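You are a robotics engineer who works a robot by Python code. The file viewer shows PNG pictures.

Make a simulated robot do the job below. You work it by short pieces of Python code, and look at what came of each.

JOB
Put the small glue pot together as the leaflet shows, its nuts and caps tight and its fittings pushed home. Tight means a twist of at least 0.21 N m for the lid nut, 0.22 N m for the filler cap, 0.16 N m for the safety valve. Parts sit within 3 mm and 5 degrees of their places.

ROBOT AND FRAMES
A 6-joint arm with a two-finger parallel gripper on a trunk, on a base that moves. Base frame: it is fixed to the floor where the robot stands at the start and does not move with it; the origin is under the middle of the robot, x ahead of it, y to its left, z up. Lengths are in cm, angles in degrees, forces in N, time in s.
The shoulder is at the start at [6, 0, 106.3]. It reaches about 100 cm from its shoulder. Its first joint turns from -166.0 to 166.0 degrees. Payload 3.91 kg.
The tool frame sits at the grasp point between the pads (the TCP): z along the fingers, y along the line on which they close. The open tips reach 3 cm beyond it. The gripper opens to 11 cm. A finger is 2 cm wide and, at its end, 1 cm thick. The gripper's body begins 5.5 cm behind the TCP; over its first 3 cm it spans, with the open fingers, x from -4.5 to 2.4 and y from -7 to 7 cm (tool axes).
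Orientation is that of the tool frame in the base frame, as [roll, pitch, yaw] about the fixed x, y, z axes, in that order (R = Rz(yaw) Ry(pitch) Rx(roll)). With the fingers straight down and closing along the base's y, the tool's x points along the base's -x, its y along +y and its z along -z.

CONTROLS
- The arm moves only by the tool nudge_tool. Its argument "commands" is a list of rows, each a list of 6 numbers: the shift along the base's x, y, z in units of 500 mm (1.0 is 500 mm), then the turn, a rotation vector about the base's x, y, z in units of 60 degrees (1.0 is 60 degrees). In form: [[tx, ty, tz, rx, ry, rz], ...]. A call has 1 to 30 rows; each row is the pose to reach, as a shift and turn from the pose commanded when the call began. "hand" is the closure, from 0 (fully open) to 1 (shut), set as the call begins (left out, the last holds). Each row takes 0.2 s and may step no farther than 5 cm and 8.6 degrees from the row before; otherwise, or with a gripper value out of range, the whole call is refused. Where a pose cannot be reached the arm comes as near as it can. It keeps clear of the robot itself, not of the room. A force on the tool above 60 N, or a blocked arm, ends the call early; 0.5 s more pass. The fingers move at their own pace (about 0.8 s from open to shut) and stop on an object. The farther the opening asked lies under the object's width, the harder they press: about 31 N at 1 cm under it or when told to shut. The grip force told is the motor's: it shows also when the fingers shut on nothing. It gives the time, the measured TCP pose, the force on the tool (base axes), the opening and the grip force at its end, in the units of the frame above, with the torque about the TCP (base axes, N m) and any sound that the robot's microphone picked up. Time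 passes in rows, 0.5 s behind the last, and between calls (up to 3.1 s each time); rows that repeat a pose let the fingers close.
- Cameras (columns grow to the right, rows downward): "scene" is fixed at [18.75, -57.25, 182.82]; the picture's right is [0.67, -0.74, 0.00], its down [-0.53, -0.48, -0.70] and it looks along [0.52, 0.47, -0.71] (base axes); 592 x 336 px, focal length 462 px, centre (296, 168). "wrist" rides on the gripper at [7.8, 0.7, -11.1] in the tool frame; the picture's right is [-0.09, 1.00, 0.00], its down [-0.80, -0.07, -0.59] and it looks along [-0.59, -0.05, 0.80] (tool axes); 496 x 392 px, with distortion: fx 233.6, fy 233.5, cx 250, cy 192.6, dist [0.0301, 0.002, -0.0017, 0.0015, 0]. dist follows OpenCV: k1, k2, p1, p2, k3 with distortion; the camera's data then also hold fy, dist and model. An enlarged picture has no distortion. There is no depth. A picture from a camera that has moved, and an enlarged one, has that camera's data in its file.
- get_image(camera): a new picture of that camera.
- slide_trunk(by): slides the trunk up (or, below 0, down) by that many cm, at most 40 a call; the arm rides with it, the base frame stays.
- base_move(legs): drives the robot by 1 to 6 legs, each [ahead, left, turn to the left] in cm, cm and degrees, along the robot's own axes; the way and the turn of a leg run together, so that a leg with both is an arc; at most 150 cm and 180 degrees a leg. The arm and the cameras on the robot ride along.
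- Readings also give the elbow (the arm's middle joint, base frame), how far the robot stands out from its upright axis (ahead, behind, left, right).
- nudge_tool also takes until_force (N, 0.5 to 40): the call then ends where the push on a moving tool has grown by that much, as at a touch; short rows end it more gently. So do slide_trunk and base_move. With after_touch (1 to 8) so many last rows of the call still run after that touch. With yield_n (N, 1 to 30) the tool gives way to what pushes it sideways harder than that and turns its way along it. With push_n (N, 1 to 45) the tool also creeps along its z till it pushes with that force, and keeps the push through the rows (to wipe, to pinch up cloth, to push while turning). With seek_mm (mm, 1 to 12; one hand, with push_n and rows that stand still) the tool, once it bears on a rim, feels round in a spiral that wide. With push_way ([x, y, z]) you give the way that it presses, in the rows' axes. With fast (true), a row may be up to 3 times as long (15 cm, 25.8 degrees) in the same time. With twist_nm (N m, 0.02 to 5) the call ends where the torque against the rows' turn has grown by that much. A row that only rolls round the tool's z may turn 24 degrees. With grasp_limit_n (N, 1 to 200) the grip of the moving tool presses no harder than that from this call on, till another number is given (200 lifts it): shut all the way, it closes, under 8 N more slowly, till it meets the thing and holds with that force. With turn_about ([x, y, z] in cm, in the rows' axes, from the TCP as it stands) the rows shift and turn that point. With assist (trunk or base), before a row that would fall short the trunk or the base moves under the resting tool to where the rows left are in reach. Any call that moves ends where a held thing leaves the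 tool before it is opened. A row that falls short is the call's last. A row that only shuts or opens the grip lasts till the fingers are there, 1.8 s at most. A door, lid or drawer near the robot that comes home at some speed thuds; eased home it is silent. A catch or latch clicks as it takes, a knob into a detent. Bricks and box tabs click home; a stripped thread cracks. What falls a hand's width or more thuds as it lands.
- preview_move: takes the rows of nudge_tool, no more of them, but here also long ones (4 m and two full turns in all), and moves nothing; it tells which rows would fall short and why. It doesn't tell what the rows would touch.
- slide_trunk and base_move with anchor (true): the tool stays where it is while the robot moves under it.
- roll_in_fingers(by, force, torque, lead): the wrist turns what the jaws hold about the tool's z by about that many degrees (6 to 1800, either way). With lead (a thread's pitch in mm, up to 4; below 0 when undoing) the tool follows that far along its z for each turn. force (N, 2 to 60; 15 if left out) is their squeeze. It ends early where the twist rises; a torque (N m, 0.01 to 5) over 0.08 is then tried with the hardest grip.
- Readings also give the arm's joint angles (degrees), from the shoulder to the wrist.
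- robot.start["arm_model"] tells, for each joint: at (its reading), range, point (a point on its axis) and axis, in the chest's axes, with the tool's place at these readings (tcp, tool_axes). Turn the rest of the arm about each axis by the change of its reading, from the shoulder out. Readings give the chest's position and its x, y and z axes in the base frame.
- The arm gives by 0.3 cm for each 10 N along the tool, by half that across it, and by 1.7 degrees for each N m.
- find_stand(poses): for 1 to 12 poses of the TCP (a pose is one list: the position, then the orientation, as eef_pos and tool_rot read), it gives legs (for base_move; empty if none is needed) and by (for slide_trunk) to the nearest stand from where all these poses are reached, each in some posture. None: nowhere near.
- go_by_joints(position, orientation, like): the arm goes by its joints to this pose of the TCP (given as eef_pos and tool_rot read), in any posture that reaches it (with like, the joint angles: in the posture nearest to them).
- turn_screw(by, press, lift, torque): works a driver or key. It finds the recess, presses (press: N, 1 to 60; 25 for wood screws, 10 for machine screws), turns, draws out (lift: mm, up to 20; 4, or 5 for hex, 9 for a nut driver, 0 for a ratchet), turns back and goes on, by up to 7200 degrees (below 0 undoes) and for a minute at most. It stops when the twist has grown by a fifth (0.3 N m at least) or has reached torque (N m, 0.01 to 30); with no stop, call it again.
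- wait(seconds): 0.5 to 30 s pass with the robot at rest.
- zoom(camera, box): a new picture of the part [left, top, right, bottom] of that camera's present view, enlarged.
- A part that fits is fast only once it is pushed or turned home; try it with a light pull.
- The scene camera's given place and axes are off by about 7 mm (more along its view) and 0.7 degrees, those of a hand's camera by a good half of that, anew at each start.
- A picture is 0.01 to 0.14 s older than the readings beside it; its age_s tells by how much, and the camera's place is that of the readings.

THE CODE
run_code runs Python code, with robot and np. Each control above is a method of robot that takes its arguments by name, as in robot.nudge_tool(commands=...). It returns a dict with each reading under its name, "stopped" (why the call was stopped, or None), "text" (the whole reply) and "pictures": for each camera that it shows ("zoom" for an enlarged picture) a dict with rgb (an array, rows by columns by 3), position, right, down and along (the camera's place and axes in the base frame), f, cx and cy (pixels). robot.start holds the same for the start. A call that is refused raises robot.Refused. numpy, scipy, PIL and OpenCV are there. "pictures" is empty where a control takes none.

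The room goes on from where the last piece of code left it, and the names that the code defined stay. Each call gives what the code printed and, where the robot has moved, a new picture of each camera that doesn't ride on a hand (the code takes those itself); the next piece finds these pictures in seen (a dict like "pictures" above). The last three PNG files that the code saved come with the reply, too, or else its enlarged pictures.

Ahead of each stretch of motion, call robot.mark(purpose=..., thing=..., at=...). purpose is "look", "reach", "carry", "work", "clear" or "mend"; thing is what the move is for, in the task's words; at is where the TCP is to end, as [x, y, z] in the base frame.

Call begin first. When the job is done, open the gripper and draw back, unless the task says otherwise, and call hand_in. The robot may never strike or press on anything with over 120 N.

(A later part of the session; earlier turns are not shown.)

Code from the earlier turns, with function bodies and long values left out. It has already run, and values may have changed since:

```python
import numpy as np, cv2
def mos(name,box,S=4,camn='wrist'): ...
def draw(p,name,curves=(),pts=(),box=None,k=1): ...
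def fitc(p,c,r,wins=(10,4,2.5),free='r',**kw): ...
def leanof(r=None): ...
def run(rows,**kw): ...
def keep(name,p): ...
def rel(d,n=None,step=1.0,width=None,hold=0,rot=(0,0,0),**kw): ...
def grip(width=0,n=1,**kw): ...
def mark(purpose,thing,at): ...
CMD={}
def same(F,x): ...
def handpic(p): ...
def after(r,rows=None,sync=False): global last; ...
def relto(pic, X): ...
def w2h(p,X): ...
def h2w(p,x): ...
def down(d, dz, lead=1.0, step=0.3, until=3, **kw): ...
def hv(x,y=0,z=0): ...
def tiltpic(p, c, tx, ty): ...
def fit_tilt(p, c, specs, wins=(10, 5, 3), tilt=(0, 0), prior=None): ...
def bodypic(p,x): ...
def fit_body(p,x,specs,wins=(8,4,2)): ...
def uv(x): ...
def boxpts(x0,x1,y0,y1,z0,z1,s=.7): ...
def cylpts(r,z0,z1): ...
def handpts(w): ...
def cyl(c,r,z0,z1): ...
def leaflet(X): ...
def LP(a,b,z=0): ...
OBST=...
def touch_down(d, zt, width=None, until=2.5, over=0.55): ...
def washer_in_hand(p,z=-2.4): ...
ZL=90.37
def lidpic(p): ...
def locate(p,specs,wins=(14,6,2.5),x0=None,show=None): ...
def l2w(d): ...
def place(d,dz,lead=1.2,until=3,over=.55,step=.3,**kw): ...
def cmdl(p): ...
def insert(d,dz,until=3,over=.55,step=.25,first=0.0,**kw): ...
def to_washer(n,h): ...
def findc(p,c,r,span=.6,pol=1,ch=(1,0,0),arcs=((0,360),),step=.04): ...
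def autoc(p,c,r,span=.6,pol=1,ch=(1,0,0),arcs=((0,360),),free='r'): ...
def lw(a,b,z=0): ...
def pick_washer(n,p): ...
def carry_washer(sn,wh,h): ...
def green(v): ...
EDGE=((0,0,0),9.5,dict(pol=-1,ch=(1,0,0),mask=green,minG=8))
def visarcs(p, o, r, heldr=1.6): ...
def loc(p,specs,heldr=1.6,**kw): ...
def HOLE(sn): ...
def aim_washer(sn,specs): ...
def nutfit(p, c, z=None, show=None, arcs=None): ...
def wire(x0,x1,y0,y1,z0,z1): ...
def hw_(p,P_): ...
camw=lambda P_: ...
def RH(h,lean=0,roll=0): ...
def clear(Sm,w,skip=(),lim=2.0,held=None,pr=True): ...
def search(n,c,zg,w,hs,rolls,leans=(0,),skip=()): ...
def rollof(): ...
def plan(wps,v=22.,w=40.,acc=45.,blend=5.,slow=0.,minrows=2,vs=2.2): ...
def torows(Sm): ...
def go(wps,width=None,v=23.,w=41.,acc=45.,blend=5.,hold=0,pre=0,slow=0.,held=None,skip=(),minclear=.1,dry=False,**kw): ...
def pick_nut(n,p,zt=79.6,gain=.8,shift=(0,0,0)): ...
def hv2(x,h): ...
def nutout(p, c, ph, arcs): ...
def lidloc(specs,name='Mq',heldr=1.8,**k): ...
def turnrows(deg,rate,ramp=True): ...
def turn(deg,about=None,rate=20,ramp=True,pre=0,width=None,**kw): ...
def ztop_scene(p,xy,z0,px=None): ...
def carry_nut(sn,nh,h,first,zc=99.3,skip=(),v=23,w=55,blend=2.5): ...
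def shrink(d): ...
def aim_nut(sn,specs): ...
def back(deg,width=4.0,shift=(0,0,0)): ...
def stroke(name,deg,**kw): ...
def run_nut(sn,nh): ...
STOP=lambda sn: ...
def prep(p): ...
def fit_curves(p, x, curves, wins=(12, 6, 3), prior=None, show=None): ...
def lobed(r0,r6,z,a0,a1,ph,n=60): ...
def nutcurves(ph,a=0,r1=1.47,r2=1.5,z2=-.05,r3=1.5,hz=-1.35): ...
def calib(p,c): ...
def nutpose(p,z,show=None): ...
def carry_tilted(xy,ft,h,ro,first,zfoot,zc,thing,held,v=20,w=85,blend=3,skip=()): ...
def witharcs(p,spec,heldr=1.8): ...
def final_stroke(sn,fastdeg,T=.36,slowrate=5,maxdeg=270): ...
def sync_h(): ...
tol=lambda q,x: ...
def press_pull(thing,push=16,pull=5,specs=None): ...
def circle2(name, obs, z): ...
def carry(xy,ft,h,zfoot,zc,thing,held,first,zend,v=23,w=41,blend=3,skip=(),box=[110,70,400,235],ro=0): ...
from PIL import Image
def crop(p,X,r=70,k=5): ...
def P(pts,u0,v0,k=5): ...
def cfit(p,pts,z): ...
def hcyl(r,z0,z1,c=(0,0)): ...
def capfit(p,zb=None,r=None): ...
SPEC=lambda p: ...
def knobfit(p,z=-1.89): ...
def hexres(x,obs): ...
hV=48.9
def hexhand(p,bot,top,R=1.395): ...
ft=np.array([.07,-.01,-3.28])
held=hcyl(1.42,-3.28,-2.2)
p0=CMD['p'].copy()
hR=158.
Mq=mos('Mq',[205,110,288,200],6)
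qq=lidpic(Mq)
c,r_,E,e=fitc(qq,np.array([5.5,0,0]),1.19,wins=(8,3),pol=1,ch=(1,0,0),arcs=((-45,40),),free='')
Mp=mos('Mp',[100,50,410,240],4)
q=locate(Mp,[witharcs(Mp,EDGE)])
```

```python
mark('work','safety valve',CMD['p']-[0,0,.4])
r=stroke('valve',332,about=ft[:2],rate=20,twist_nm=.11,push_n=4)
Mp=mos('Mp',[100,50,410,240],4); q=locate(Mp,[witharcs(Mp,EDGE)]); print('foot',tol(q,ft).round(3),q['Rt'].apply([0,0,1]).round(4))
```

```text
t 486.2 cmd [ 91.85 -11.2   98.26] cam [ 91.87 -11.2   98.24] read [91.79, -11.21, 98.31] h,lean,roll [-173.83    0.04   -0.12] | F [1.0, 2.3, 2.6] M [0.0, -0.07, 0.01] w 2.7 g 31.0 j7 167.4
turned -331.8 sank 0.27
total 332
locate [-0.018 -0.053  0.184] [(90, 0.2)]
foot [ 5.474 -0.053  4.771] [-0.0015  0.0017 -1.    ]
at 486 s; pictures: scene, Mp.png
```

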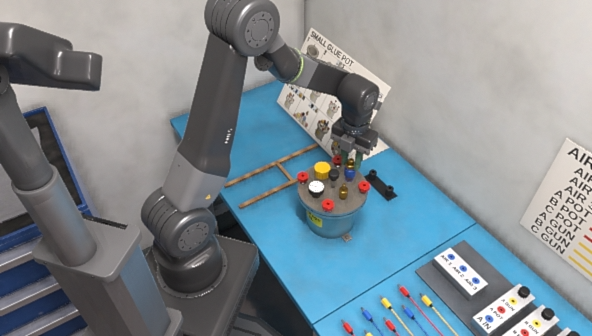

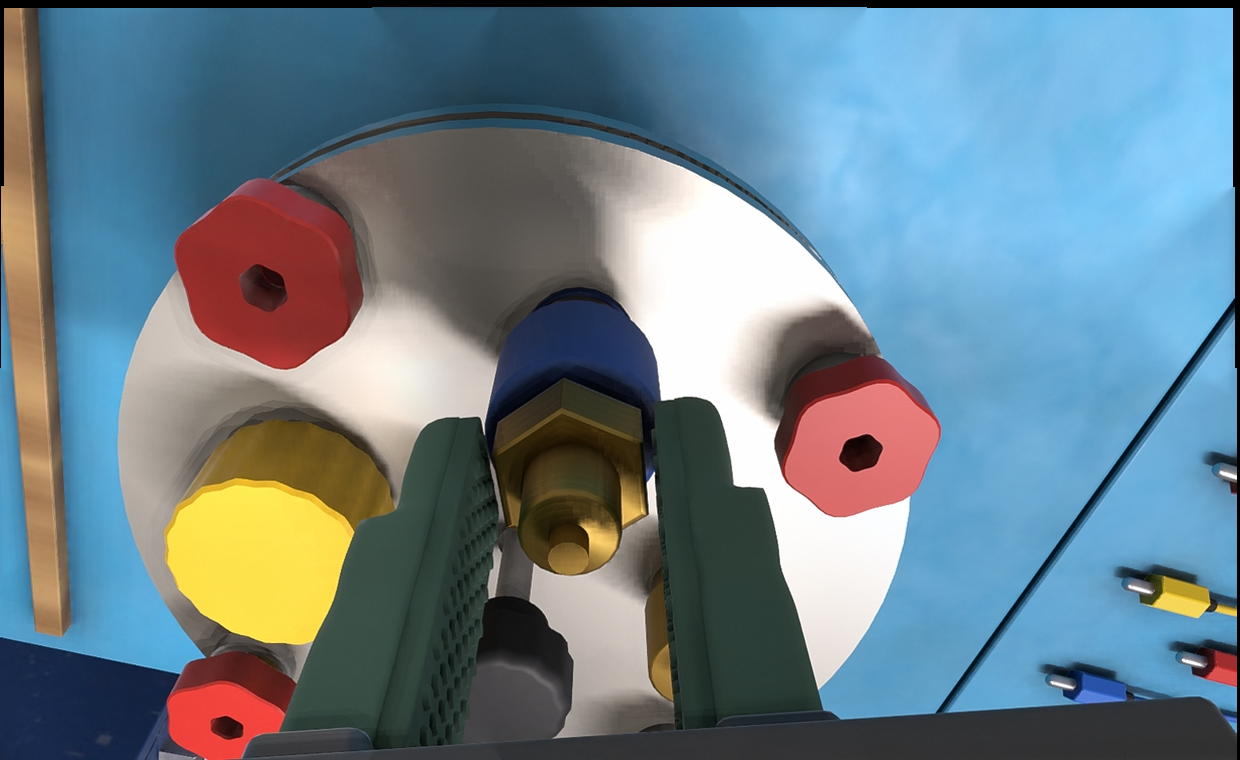

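```python
back(315,width=3.5,shift=hv(ft[0],ft[1])*.6+np.array([0,0,.0]))
r=stroke('valve',315,rate=22,pre=1,width=0,twist_nm=.11)
Mp=mos('Mp',[100,50,410,240],4); q=locate(Mp,[witharcs(Mp,EDGE)]); print('tool',q['tool'].round(3))
Mq=mos('Mq',[205,110,288,200],6); Image.fromarray(Mq['rgb']).resize((996,1080),Image.LANCZOS).save('Mq.png')
```

```text
t 490.1 cmd [ 91.85 -11.2   98.26] cam [ 91.94 -11.27  98.08] read [91.74, -11.25, 98.21] h,lean,roll [141.52   0.24   0.19] | F [-0.3, -0.1, -0.2] M [0.02, -0.02, 0.02] w 3.48 g 0.1 j7 -147.8
t 494.1 cmd [ 91.85 -11.2   98.26] cam [ 91.79 -11.22  98.16] read [91.71, -11.17, 98.13] h,lean,roll [-173.73    0.1    -0.12] | F [-1.3, -1.1, 1.0] M [-0.03, -0.06, 0.03] w 2.37 g 30.8 j7 167.4
turned -315.0 sank -0.08
total 647
locate [0.054 0.009 0.033] [(94, 0.16)]
tool [ 5.545 -0.016  7.828]
at 494 s; pictures: scene, Mp.png, Mq.png
```

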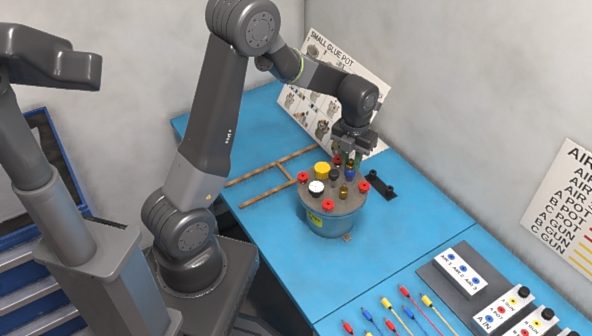

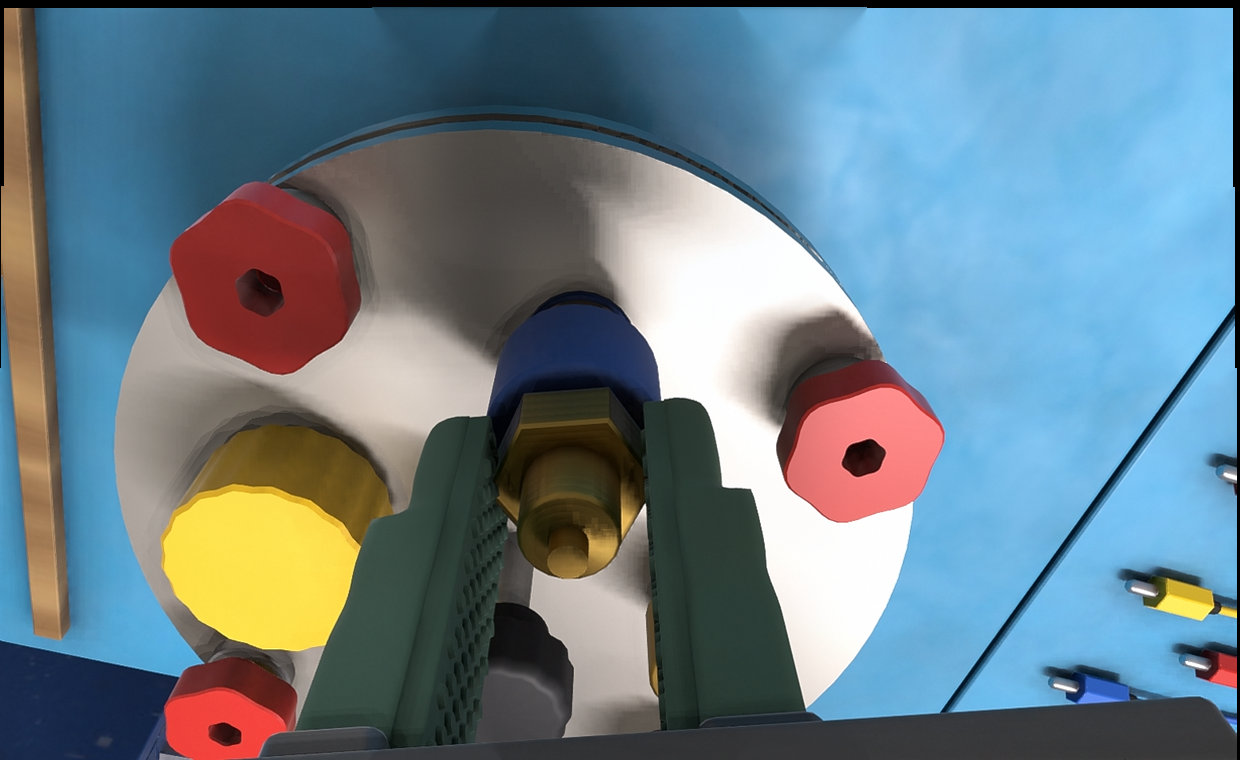

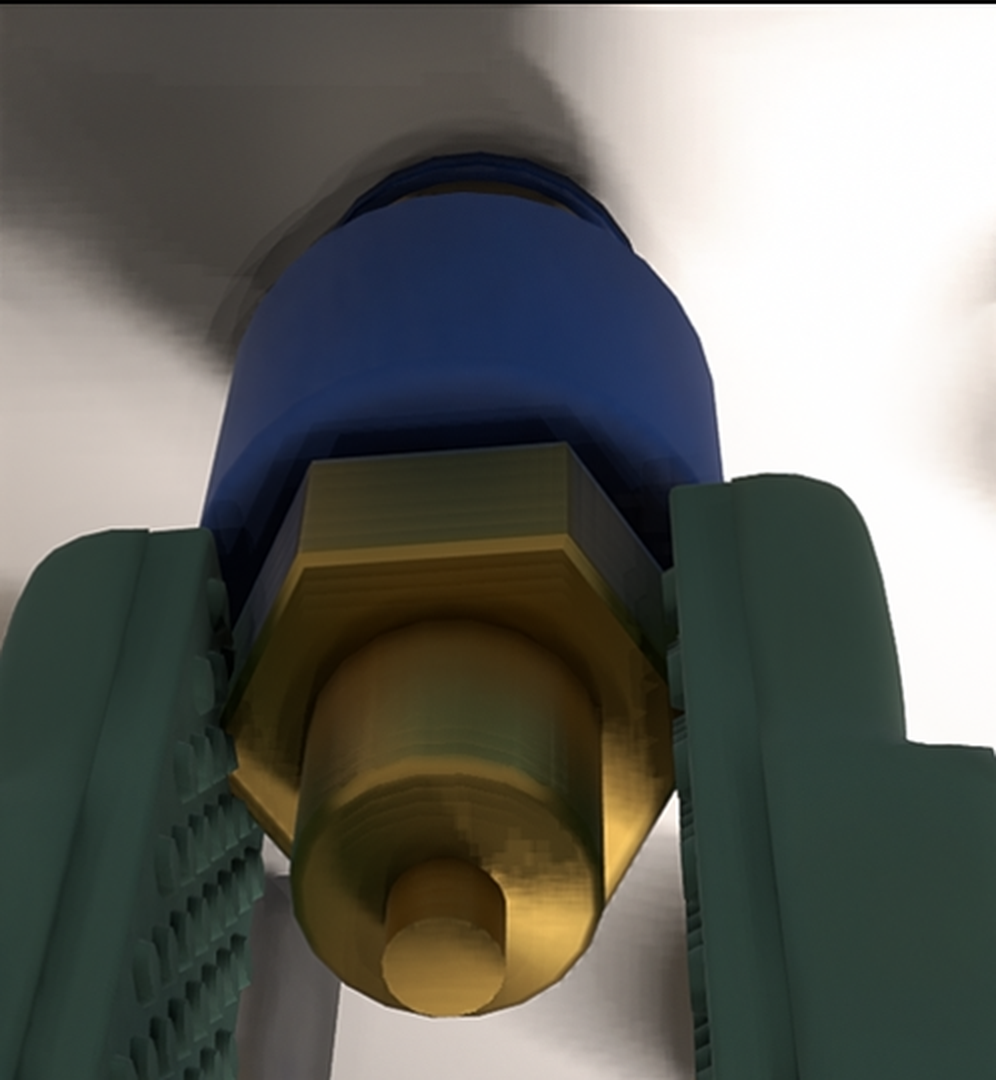

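```python
def vstroke(dz=-.08):
    back(300,width=3.4,shift=np.array([0,0,dz]))
    return stroke('valve',300,rate=22,pre=1,width=0,twist_nm=.11)
r=vstroke(-.065)
Mp=mos('Mp',[100,50,410,240],4); q=locate(Mp,[witharcs(Mp,EDGE)]); print('tool',q['tool'].round(3))
Mq=mos('Mq',[205,110,288,200],6); Image.fromarray(Mq['rgb']).resize((996,1080),Image.LANCZOS).save('Mq.png')
Sx=mos('Sx',[330,150,370,190],6,'scene'); Image.fromarray(Sx['rgb']).resize((960,960),Image.LANCZOS).save('Sx.png')
```

```text
t 498.1 cmd [ 91.85 -11.2   98.19] cam [ 91.84 -11.25  98.14] read [91.7, -11.18, 98.18] h,lean,roll [126.48   0.15   0.09] | F [-0.1, -0.2, 0.0] M [0.0, 0.03, 0.01] w 3.36 g 0.0 j7 -132.8
t 502.1 cmd [ 91.85 -11.2   98.19] cam [ 91.9  -11.26  98.12] read [91.71, -11.18, 98.11] h,lean,roll [-173.52    0.14    0.03] | F [1.0, 1.6, -0.1] M [-0.01, -0.03, 0.02] w 2.35 g 31.0 j7 167.2
turned -300.0 sank 0.02
total 947
locate [-0.067  0.042  0.06 ] [(92, 0.16)]
tool [5.549 0.001 7.809]
at 502 s; pictures: scene, Mp.png, Mq.png, Sx.png
```

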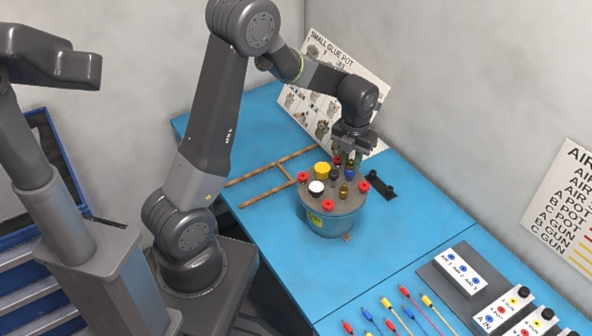

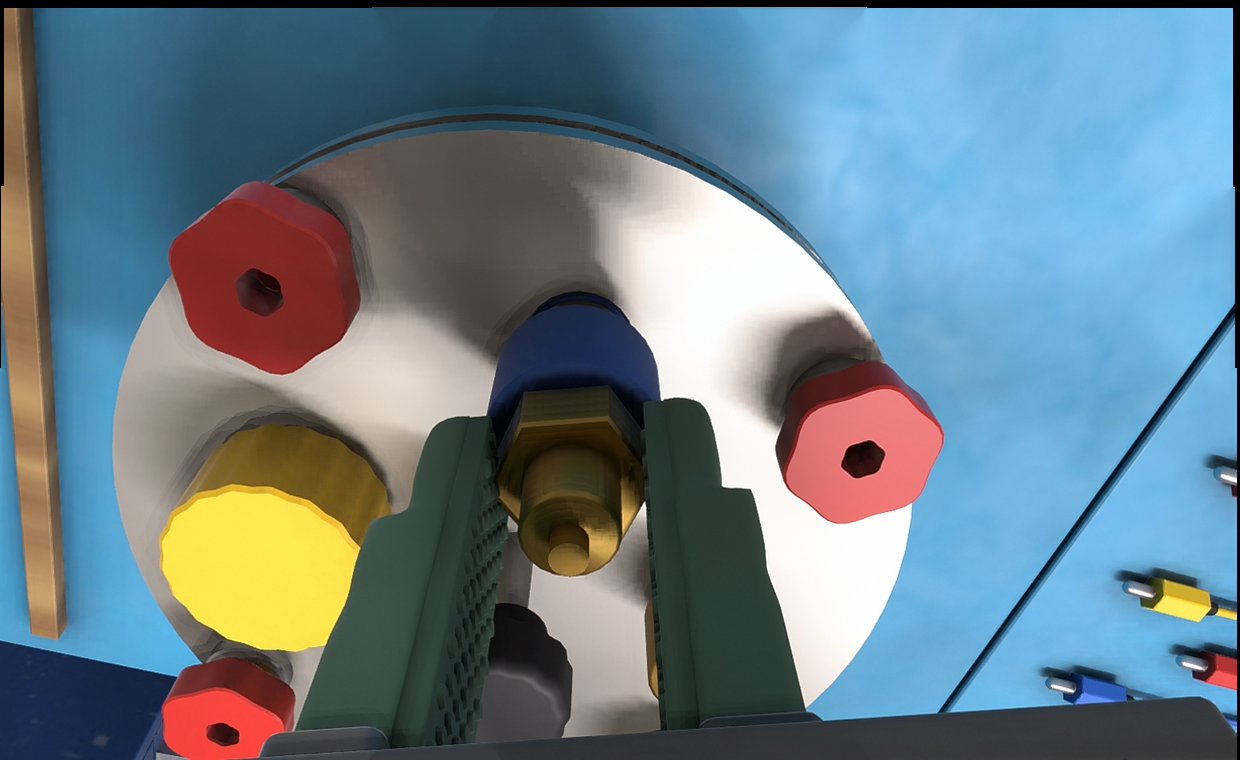

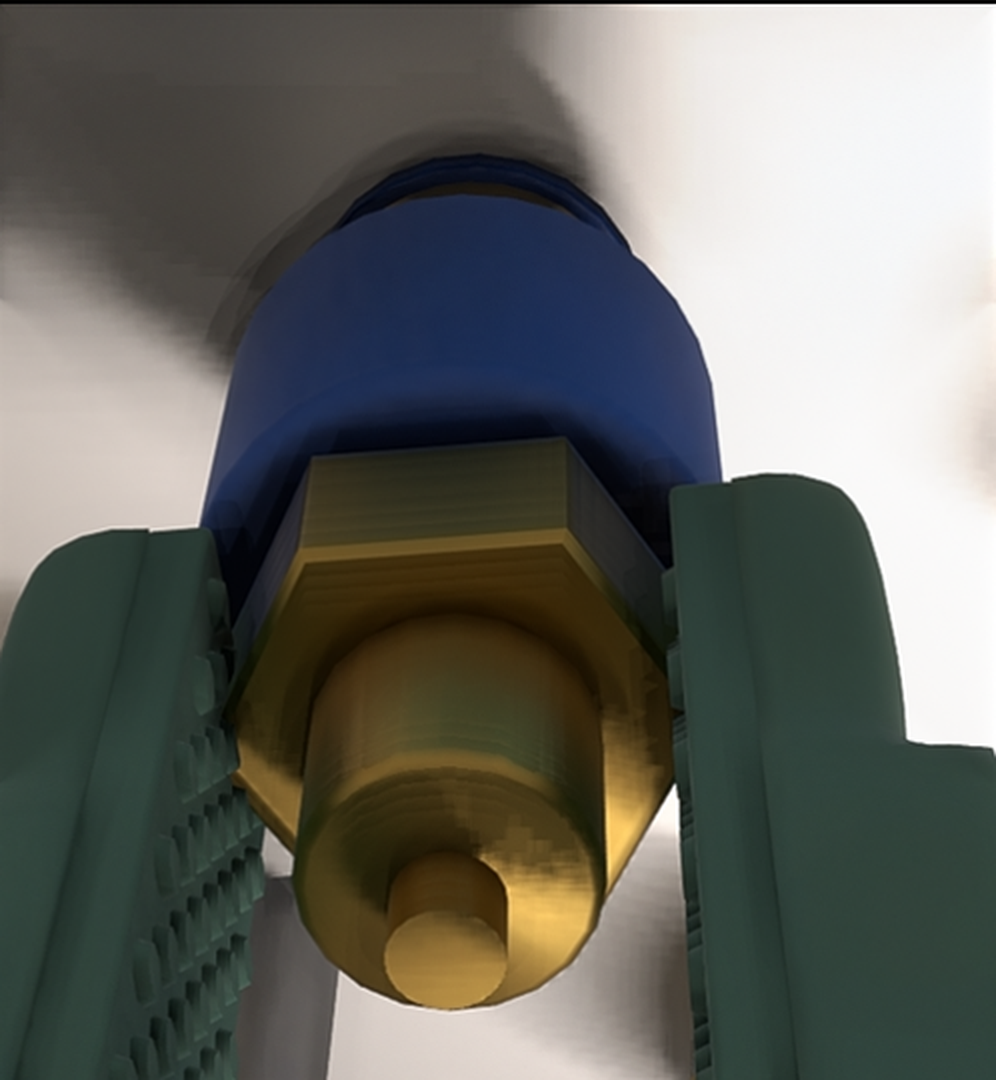

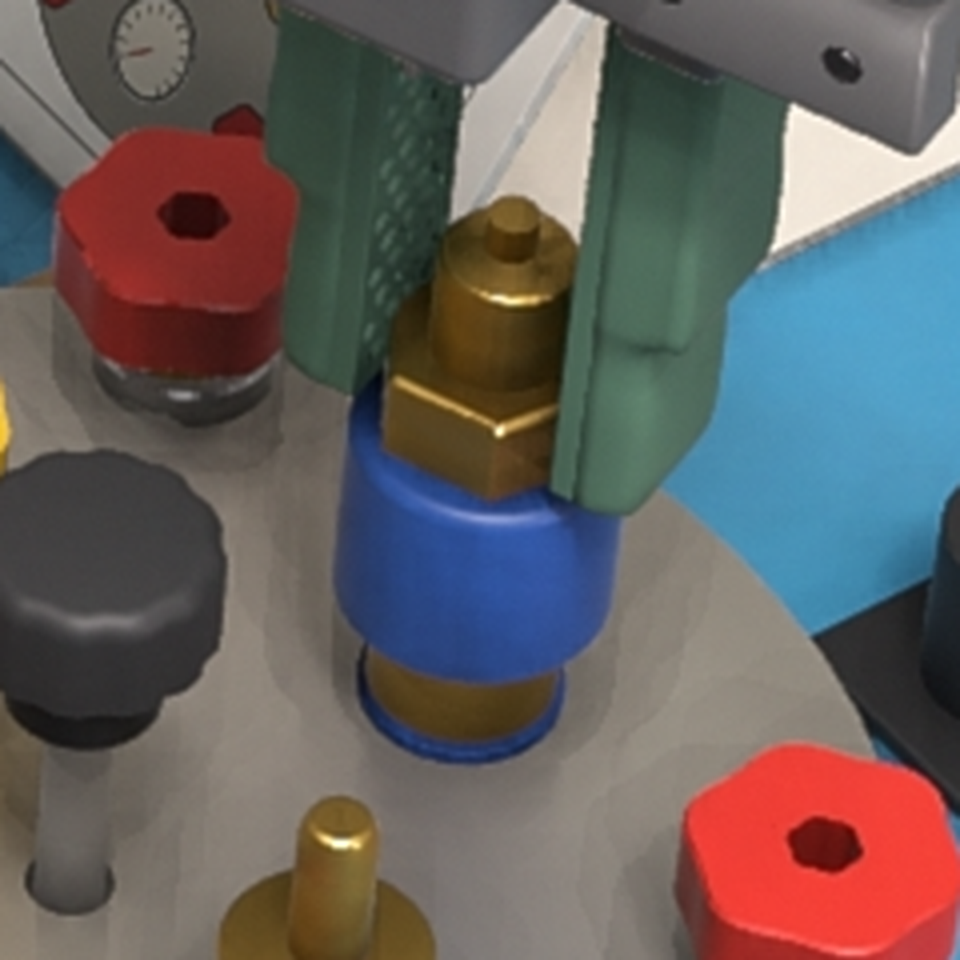

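```python
back(300,width=3.4,shift=np.array([0,0,-.09]))
r=stroke('valve',300,rate=11,pre=1,width=0,twist_nm=.12)
Mp=mos('Mp',[100,50,410,240],4); q=locate(Mp,[witharcs(Mp,EDGE)]); print('tool',q['tool'].round(3))
Mq=mos('Mq',[205,110,288,200],6); Image.fromarray(Mq['rgb']).resize((996,1080),Image.LANCZOS).save('Mq.png')
Sx=mos('Sx',[330,150,370,190],6,'scene'); Image.fromarray(Sx['rgb']).resize((960,960),Image.LANCZOS).save('Sx.png')
```

```text
t 506.4 cmd [ 91.85 -11.2   98.1 ] cam [ 91.79 -11.26  98.06] read [91.78, -11.27, 97.86] h,lean,roll [126.45   0.3    0.22] | F [0.3, -0.1, -0.1] M [0.01, -0.01, 0.0] w 3.36 g 0.0 j7 -132.9
t 509.5 cmd [ 91.78 -11.27  97.96] cam [ 91.8  -11.28  98.01] read [91.73, -11.26, 97.86] h,lean,roll [24.75  0.16  0.26] | F [-1.3, -1.4, 0.6] M [-0.02, 0.0, -0.04] w 2.35 g 31.2 j7 -31.5
   > stopped in row 13: the torque grew by the amount asked; the commanded pose is now the measured one
turned -101.4 sank 0.05
total 1048
locate [-0.081  0.027  0.061] [(36, 0.16)]
tool [ 5.441 -0.057  7.699]
at 509 s; pictures: scene, Mp.png, Mq.png, Sx.png
```

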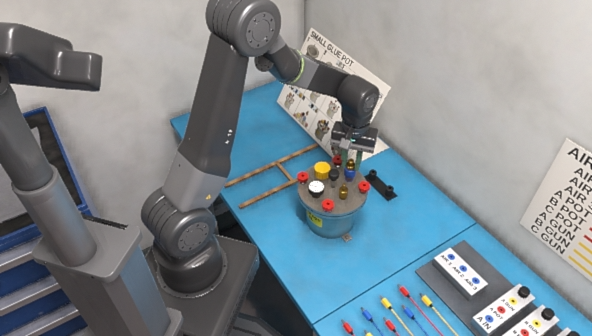

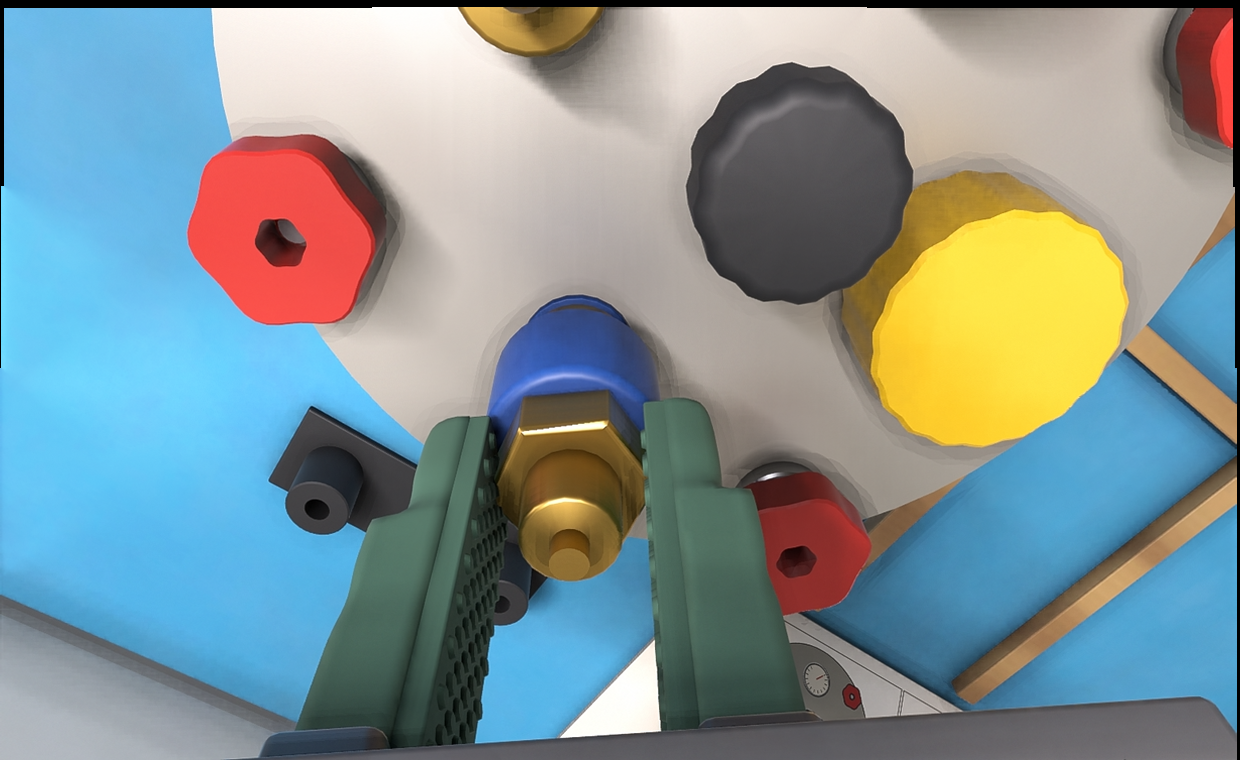

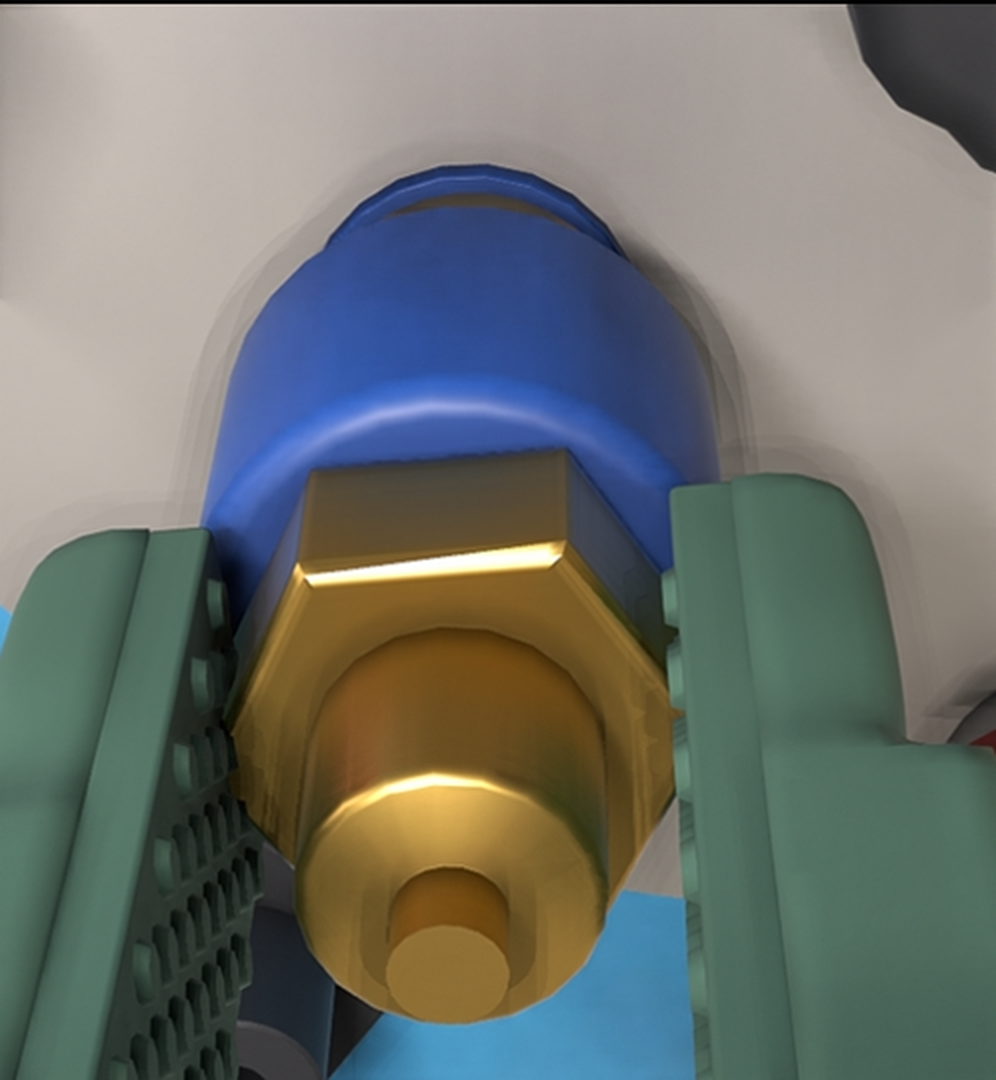

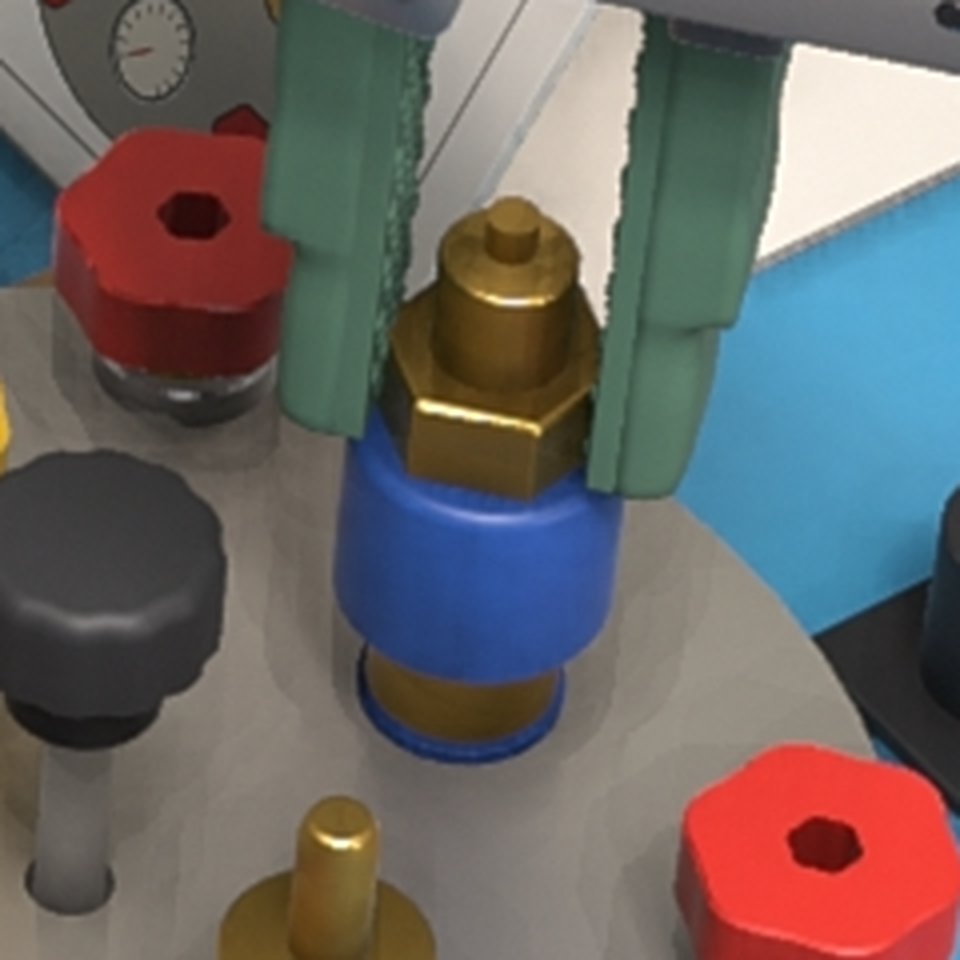

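```python
r=stroke('valve',60,rate=3,twist_nm=.26)
print(r['text'][-200:])
Mq2=mos('Mq2',[205,110,288,200],6); Image.fromarray(Mq2['rgb']).resize((996,1080),Image.LANCZOS).save('Mq.png')
Sx=mos('Sx',[330,150,370,190],6,'scene'); Image.fromarray(Sx['rgb']).resize((960,960),Image.LANCZOS).save('Sx.png')
```

```text
t 512.0 cmd [ 91.75 -11.28  97.99] cam [ 91.75 -11.29  98.05] read [91.73, -11.24, 97.85] h,lean,roll [10.57  0.01  0.13] | F [-2.6, -0.6, 0.1] M [-0.04, -0.01, -0.11] w 2.35 g 30.9 j7 -17.0
   > stopped in row 7: the torque grew by the amount asked; the commanded pose is now the measured one
turned -14.2 sank -0.04
total 1062
-2.15, 106.3]
chest axes: [[0.9076, 0.4199, -0.0007], [-0.4199, 0.9076, 0.001], [0.001, -0.0006, 1.0]]
stopped in row 7: the torque grew by the amount asked; the commanded pose is now the measured one
at 512 s; pictures: scene, Mq2.png, Mq.png, Sx.png
```

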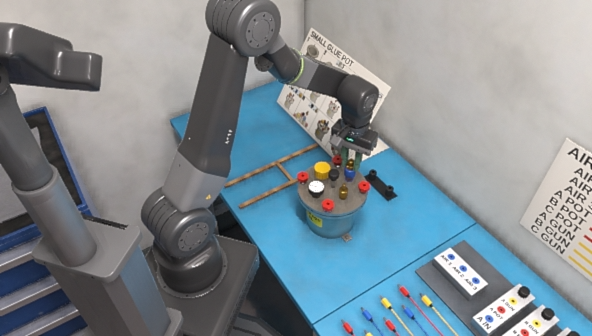

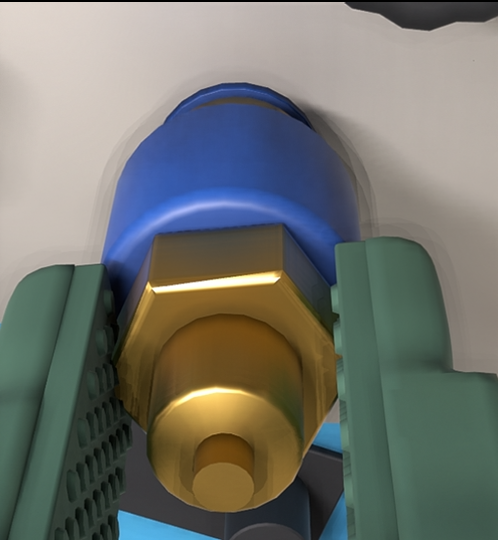

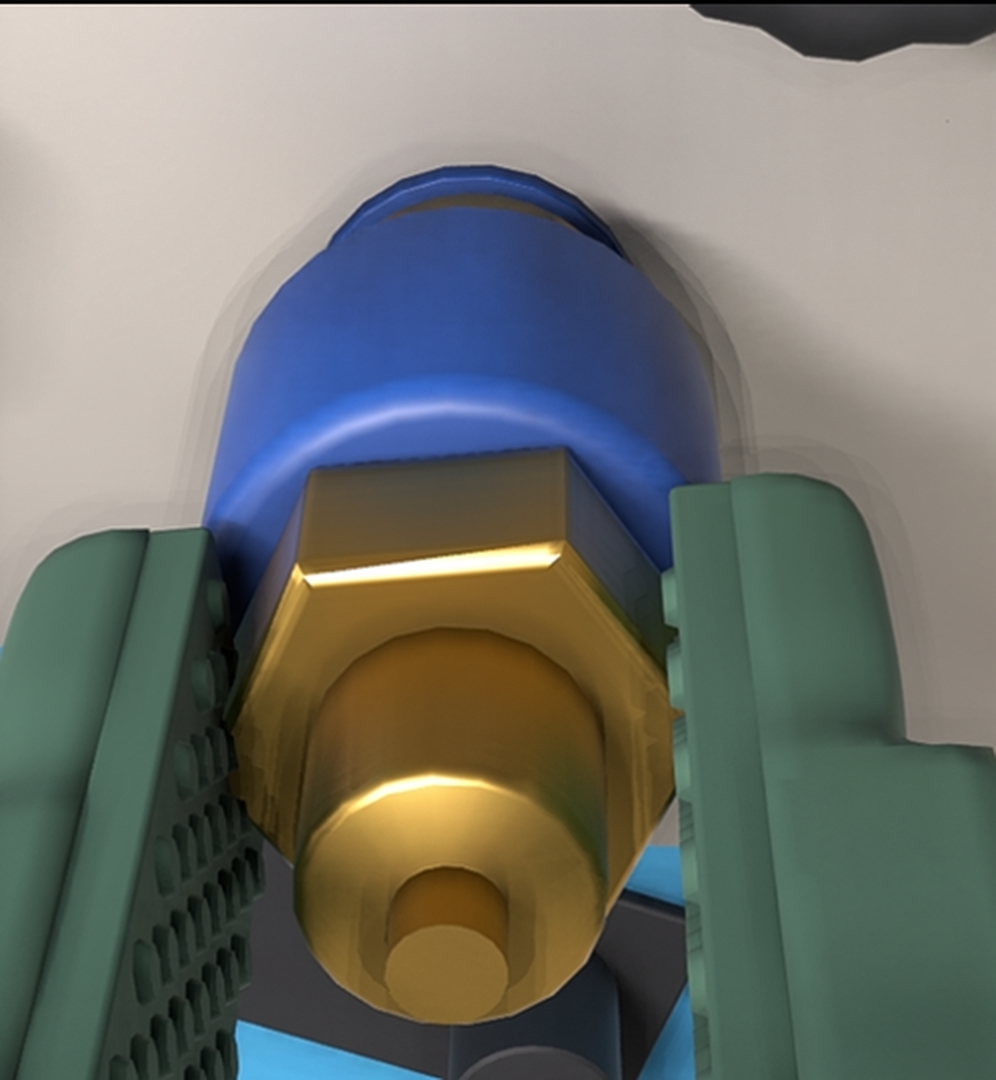

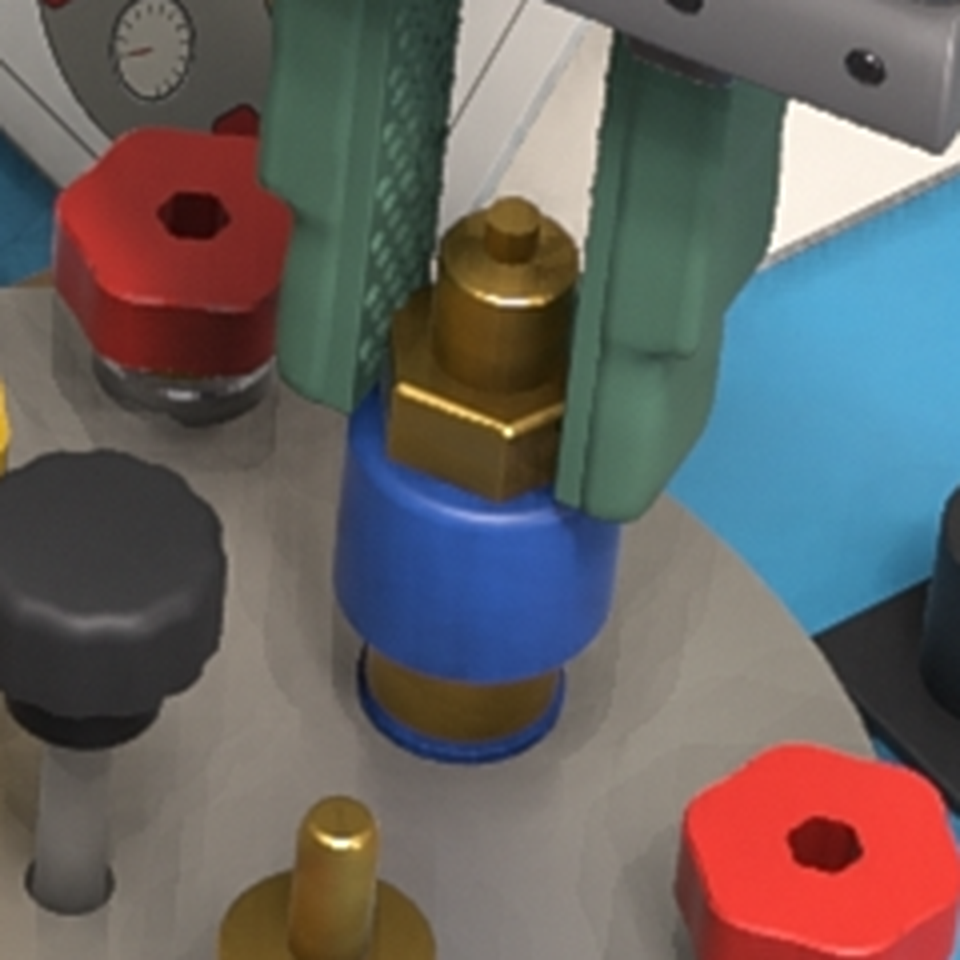

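```python
OBST['valveM']=cyl(lw(5.5,0,0)[:2],1.39,ZL+4.4,ZL+7.65); p0=CMD['p'].copy(); h0=CMD['h']
mark('clear','safety valve',[76,-3,112])
go([(p0[0],p0[1],105.5,h0),(76,-3,112,h0-10)],width=8,pre=2,blend=3.5,skip=('valveM','regM','regS'))
Sx=mos('Sx',[295,145,393,240],6,'scene'); Image.fromarray(Sx['rgb']).resize((1176,1140),Image.LANCZOS).save('Sx.png')
Wf=mos('Wf',[110,70,400,260],4)
```

```text
clear {}
t 516.0 cmd [ 76.  -3. 112.] cam [ 76.    -2.83 111.87] read [75.86, -2.88, 111.86] h,lean,roll [ 0.63 -0.02 -0.04] | F [0.5, 0.2, 0.4] M [0.03, -0.02, -0.01] w 8.03 g 0.0 j7 5.6
at 516 s; pictures: scene, Sx.png, Wf.png
```

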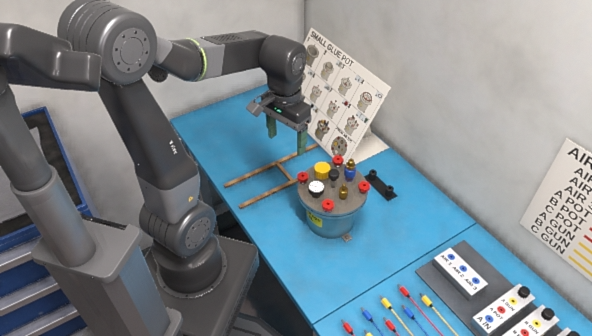

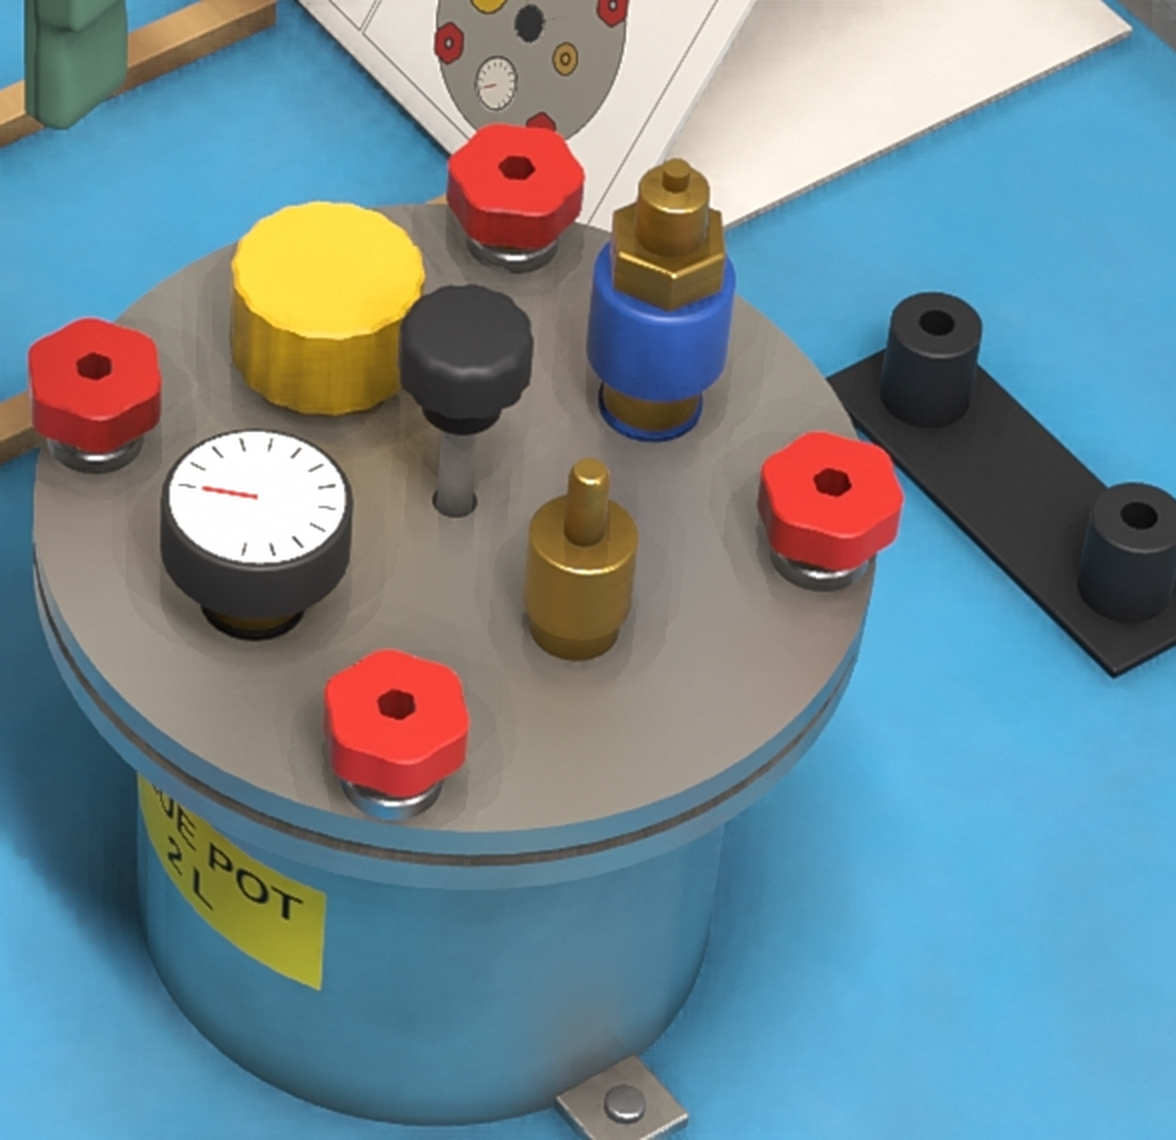

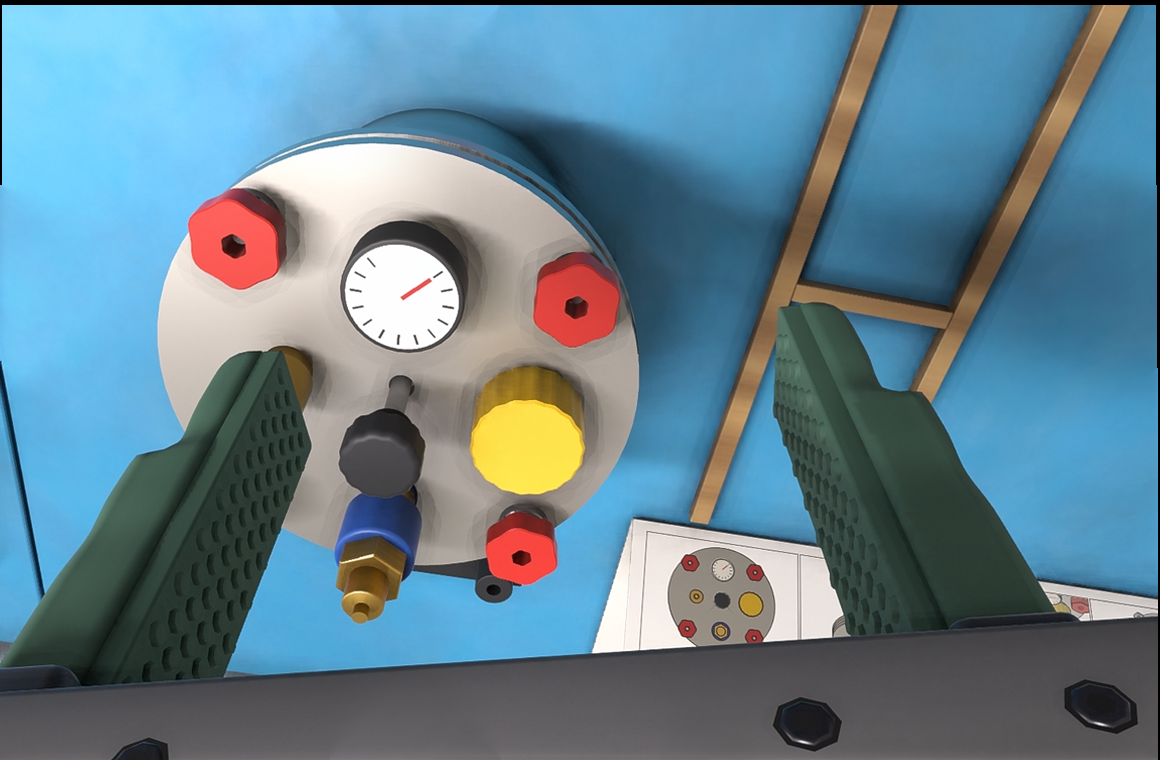

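```python
a=robot.start['pictures']['scene']['rgb']; b=robot.get_image(camera='scene')['pictures']['scene']['rgb']
im=Image.new('RGB',(1184,1344)); im.paste(Image.fromarray(a).resize((1184,672),Image.LANCZOS),(0,0)); im.paste(Image.fromarray(b).resize((1184,672),Image.LANCZOS),(0,672)); im.save('a.png')
w=robot.get_image(camera='wrist')['pictures']['wrist']['rgb']; Image.fromarray(w).resize((992,784),Image.LANCZOS).save('b.png')
```

```text
at 516 s; pictures: a.png, b.png
```

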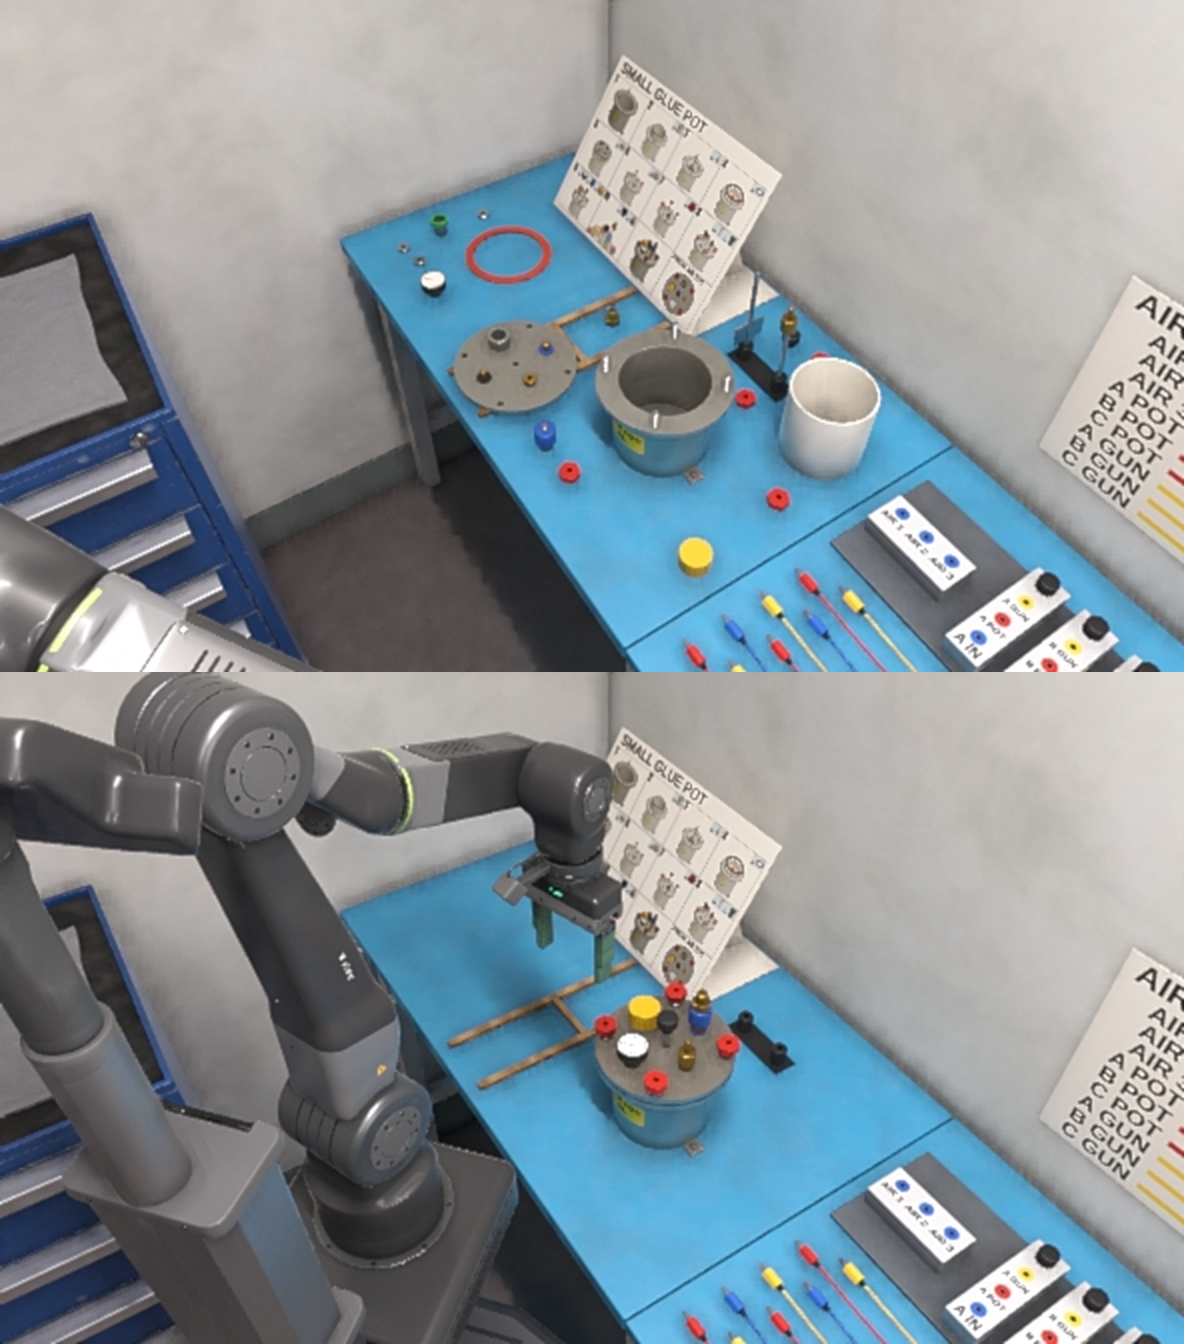

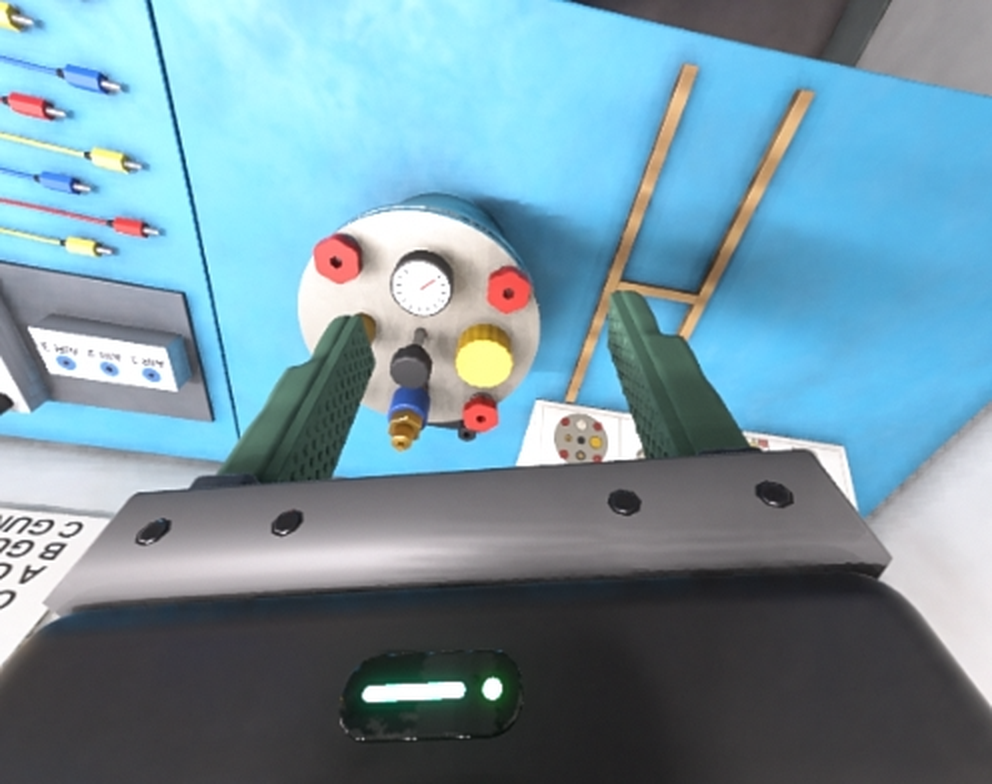

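Request:
hand_in()

```text
Handed in.
```

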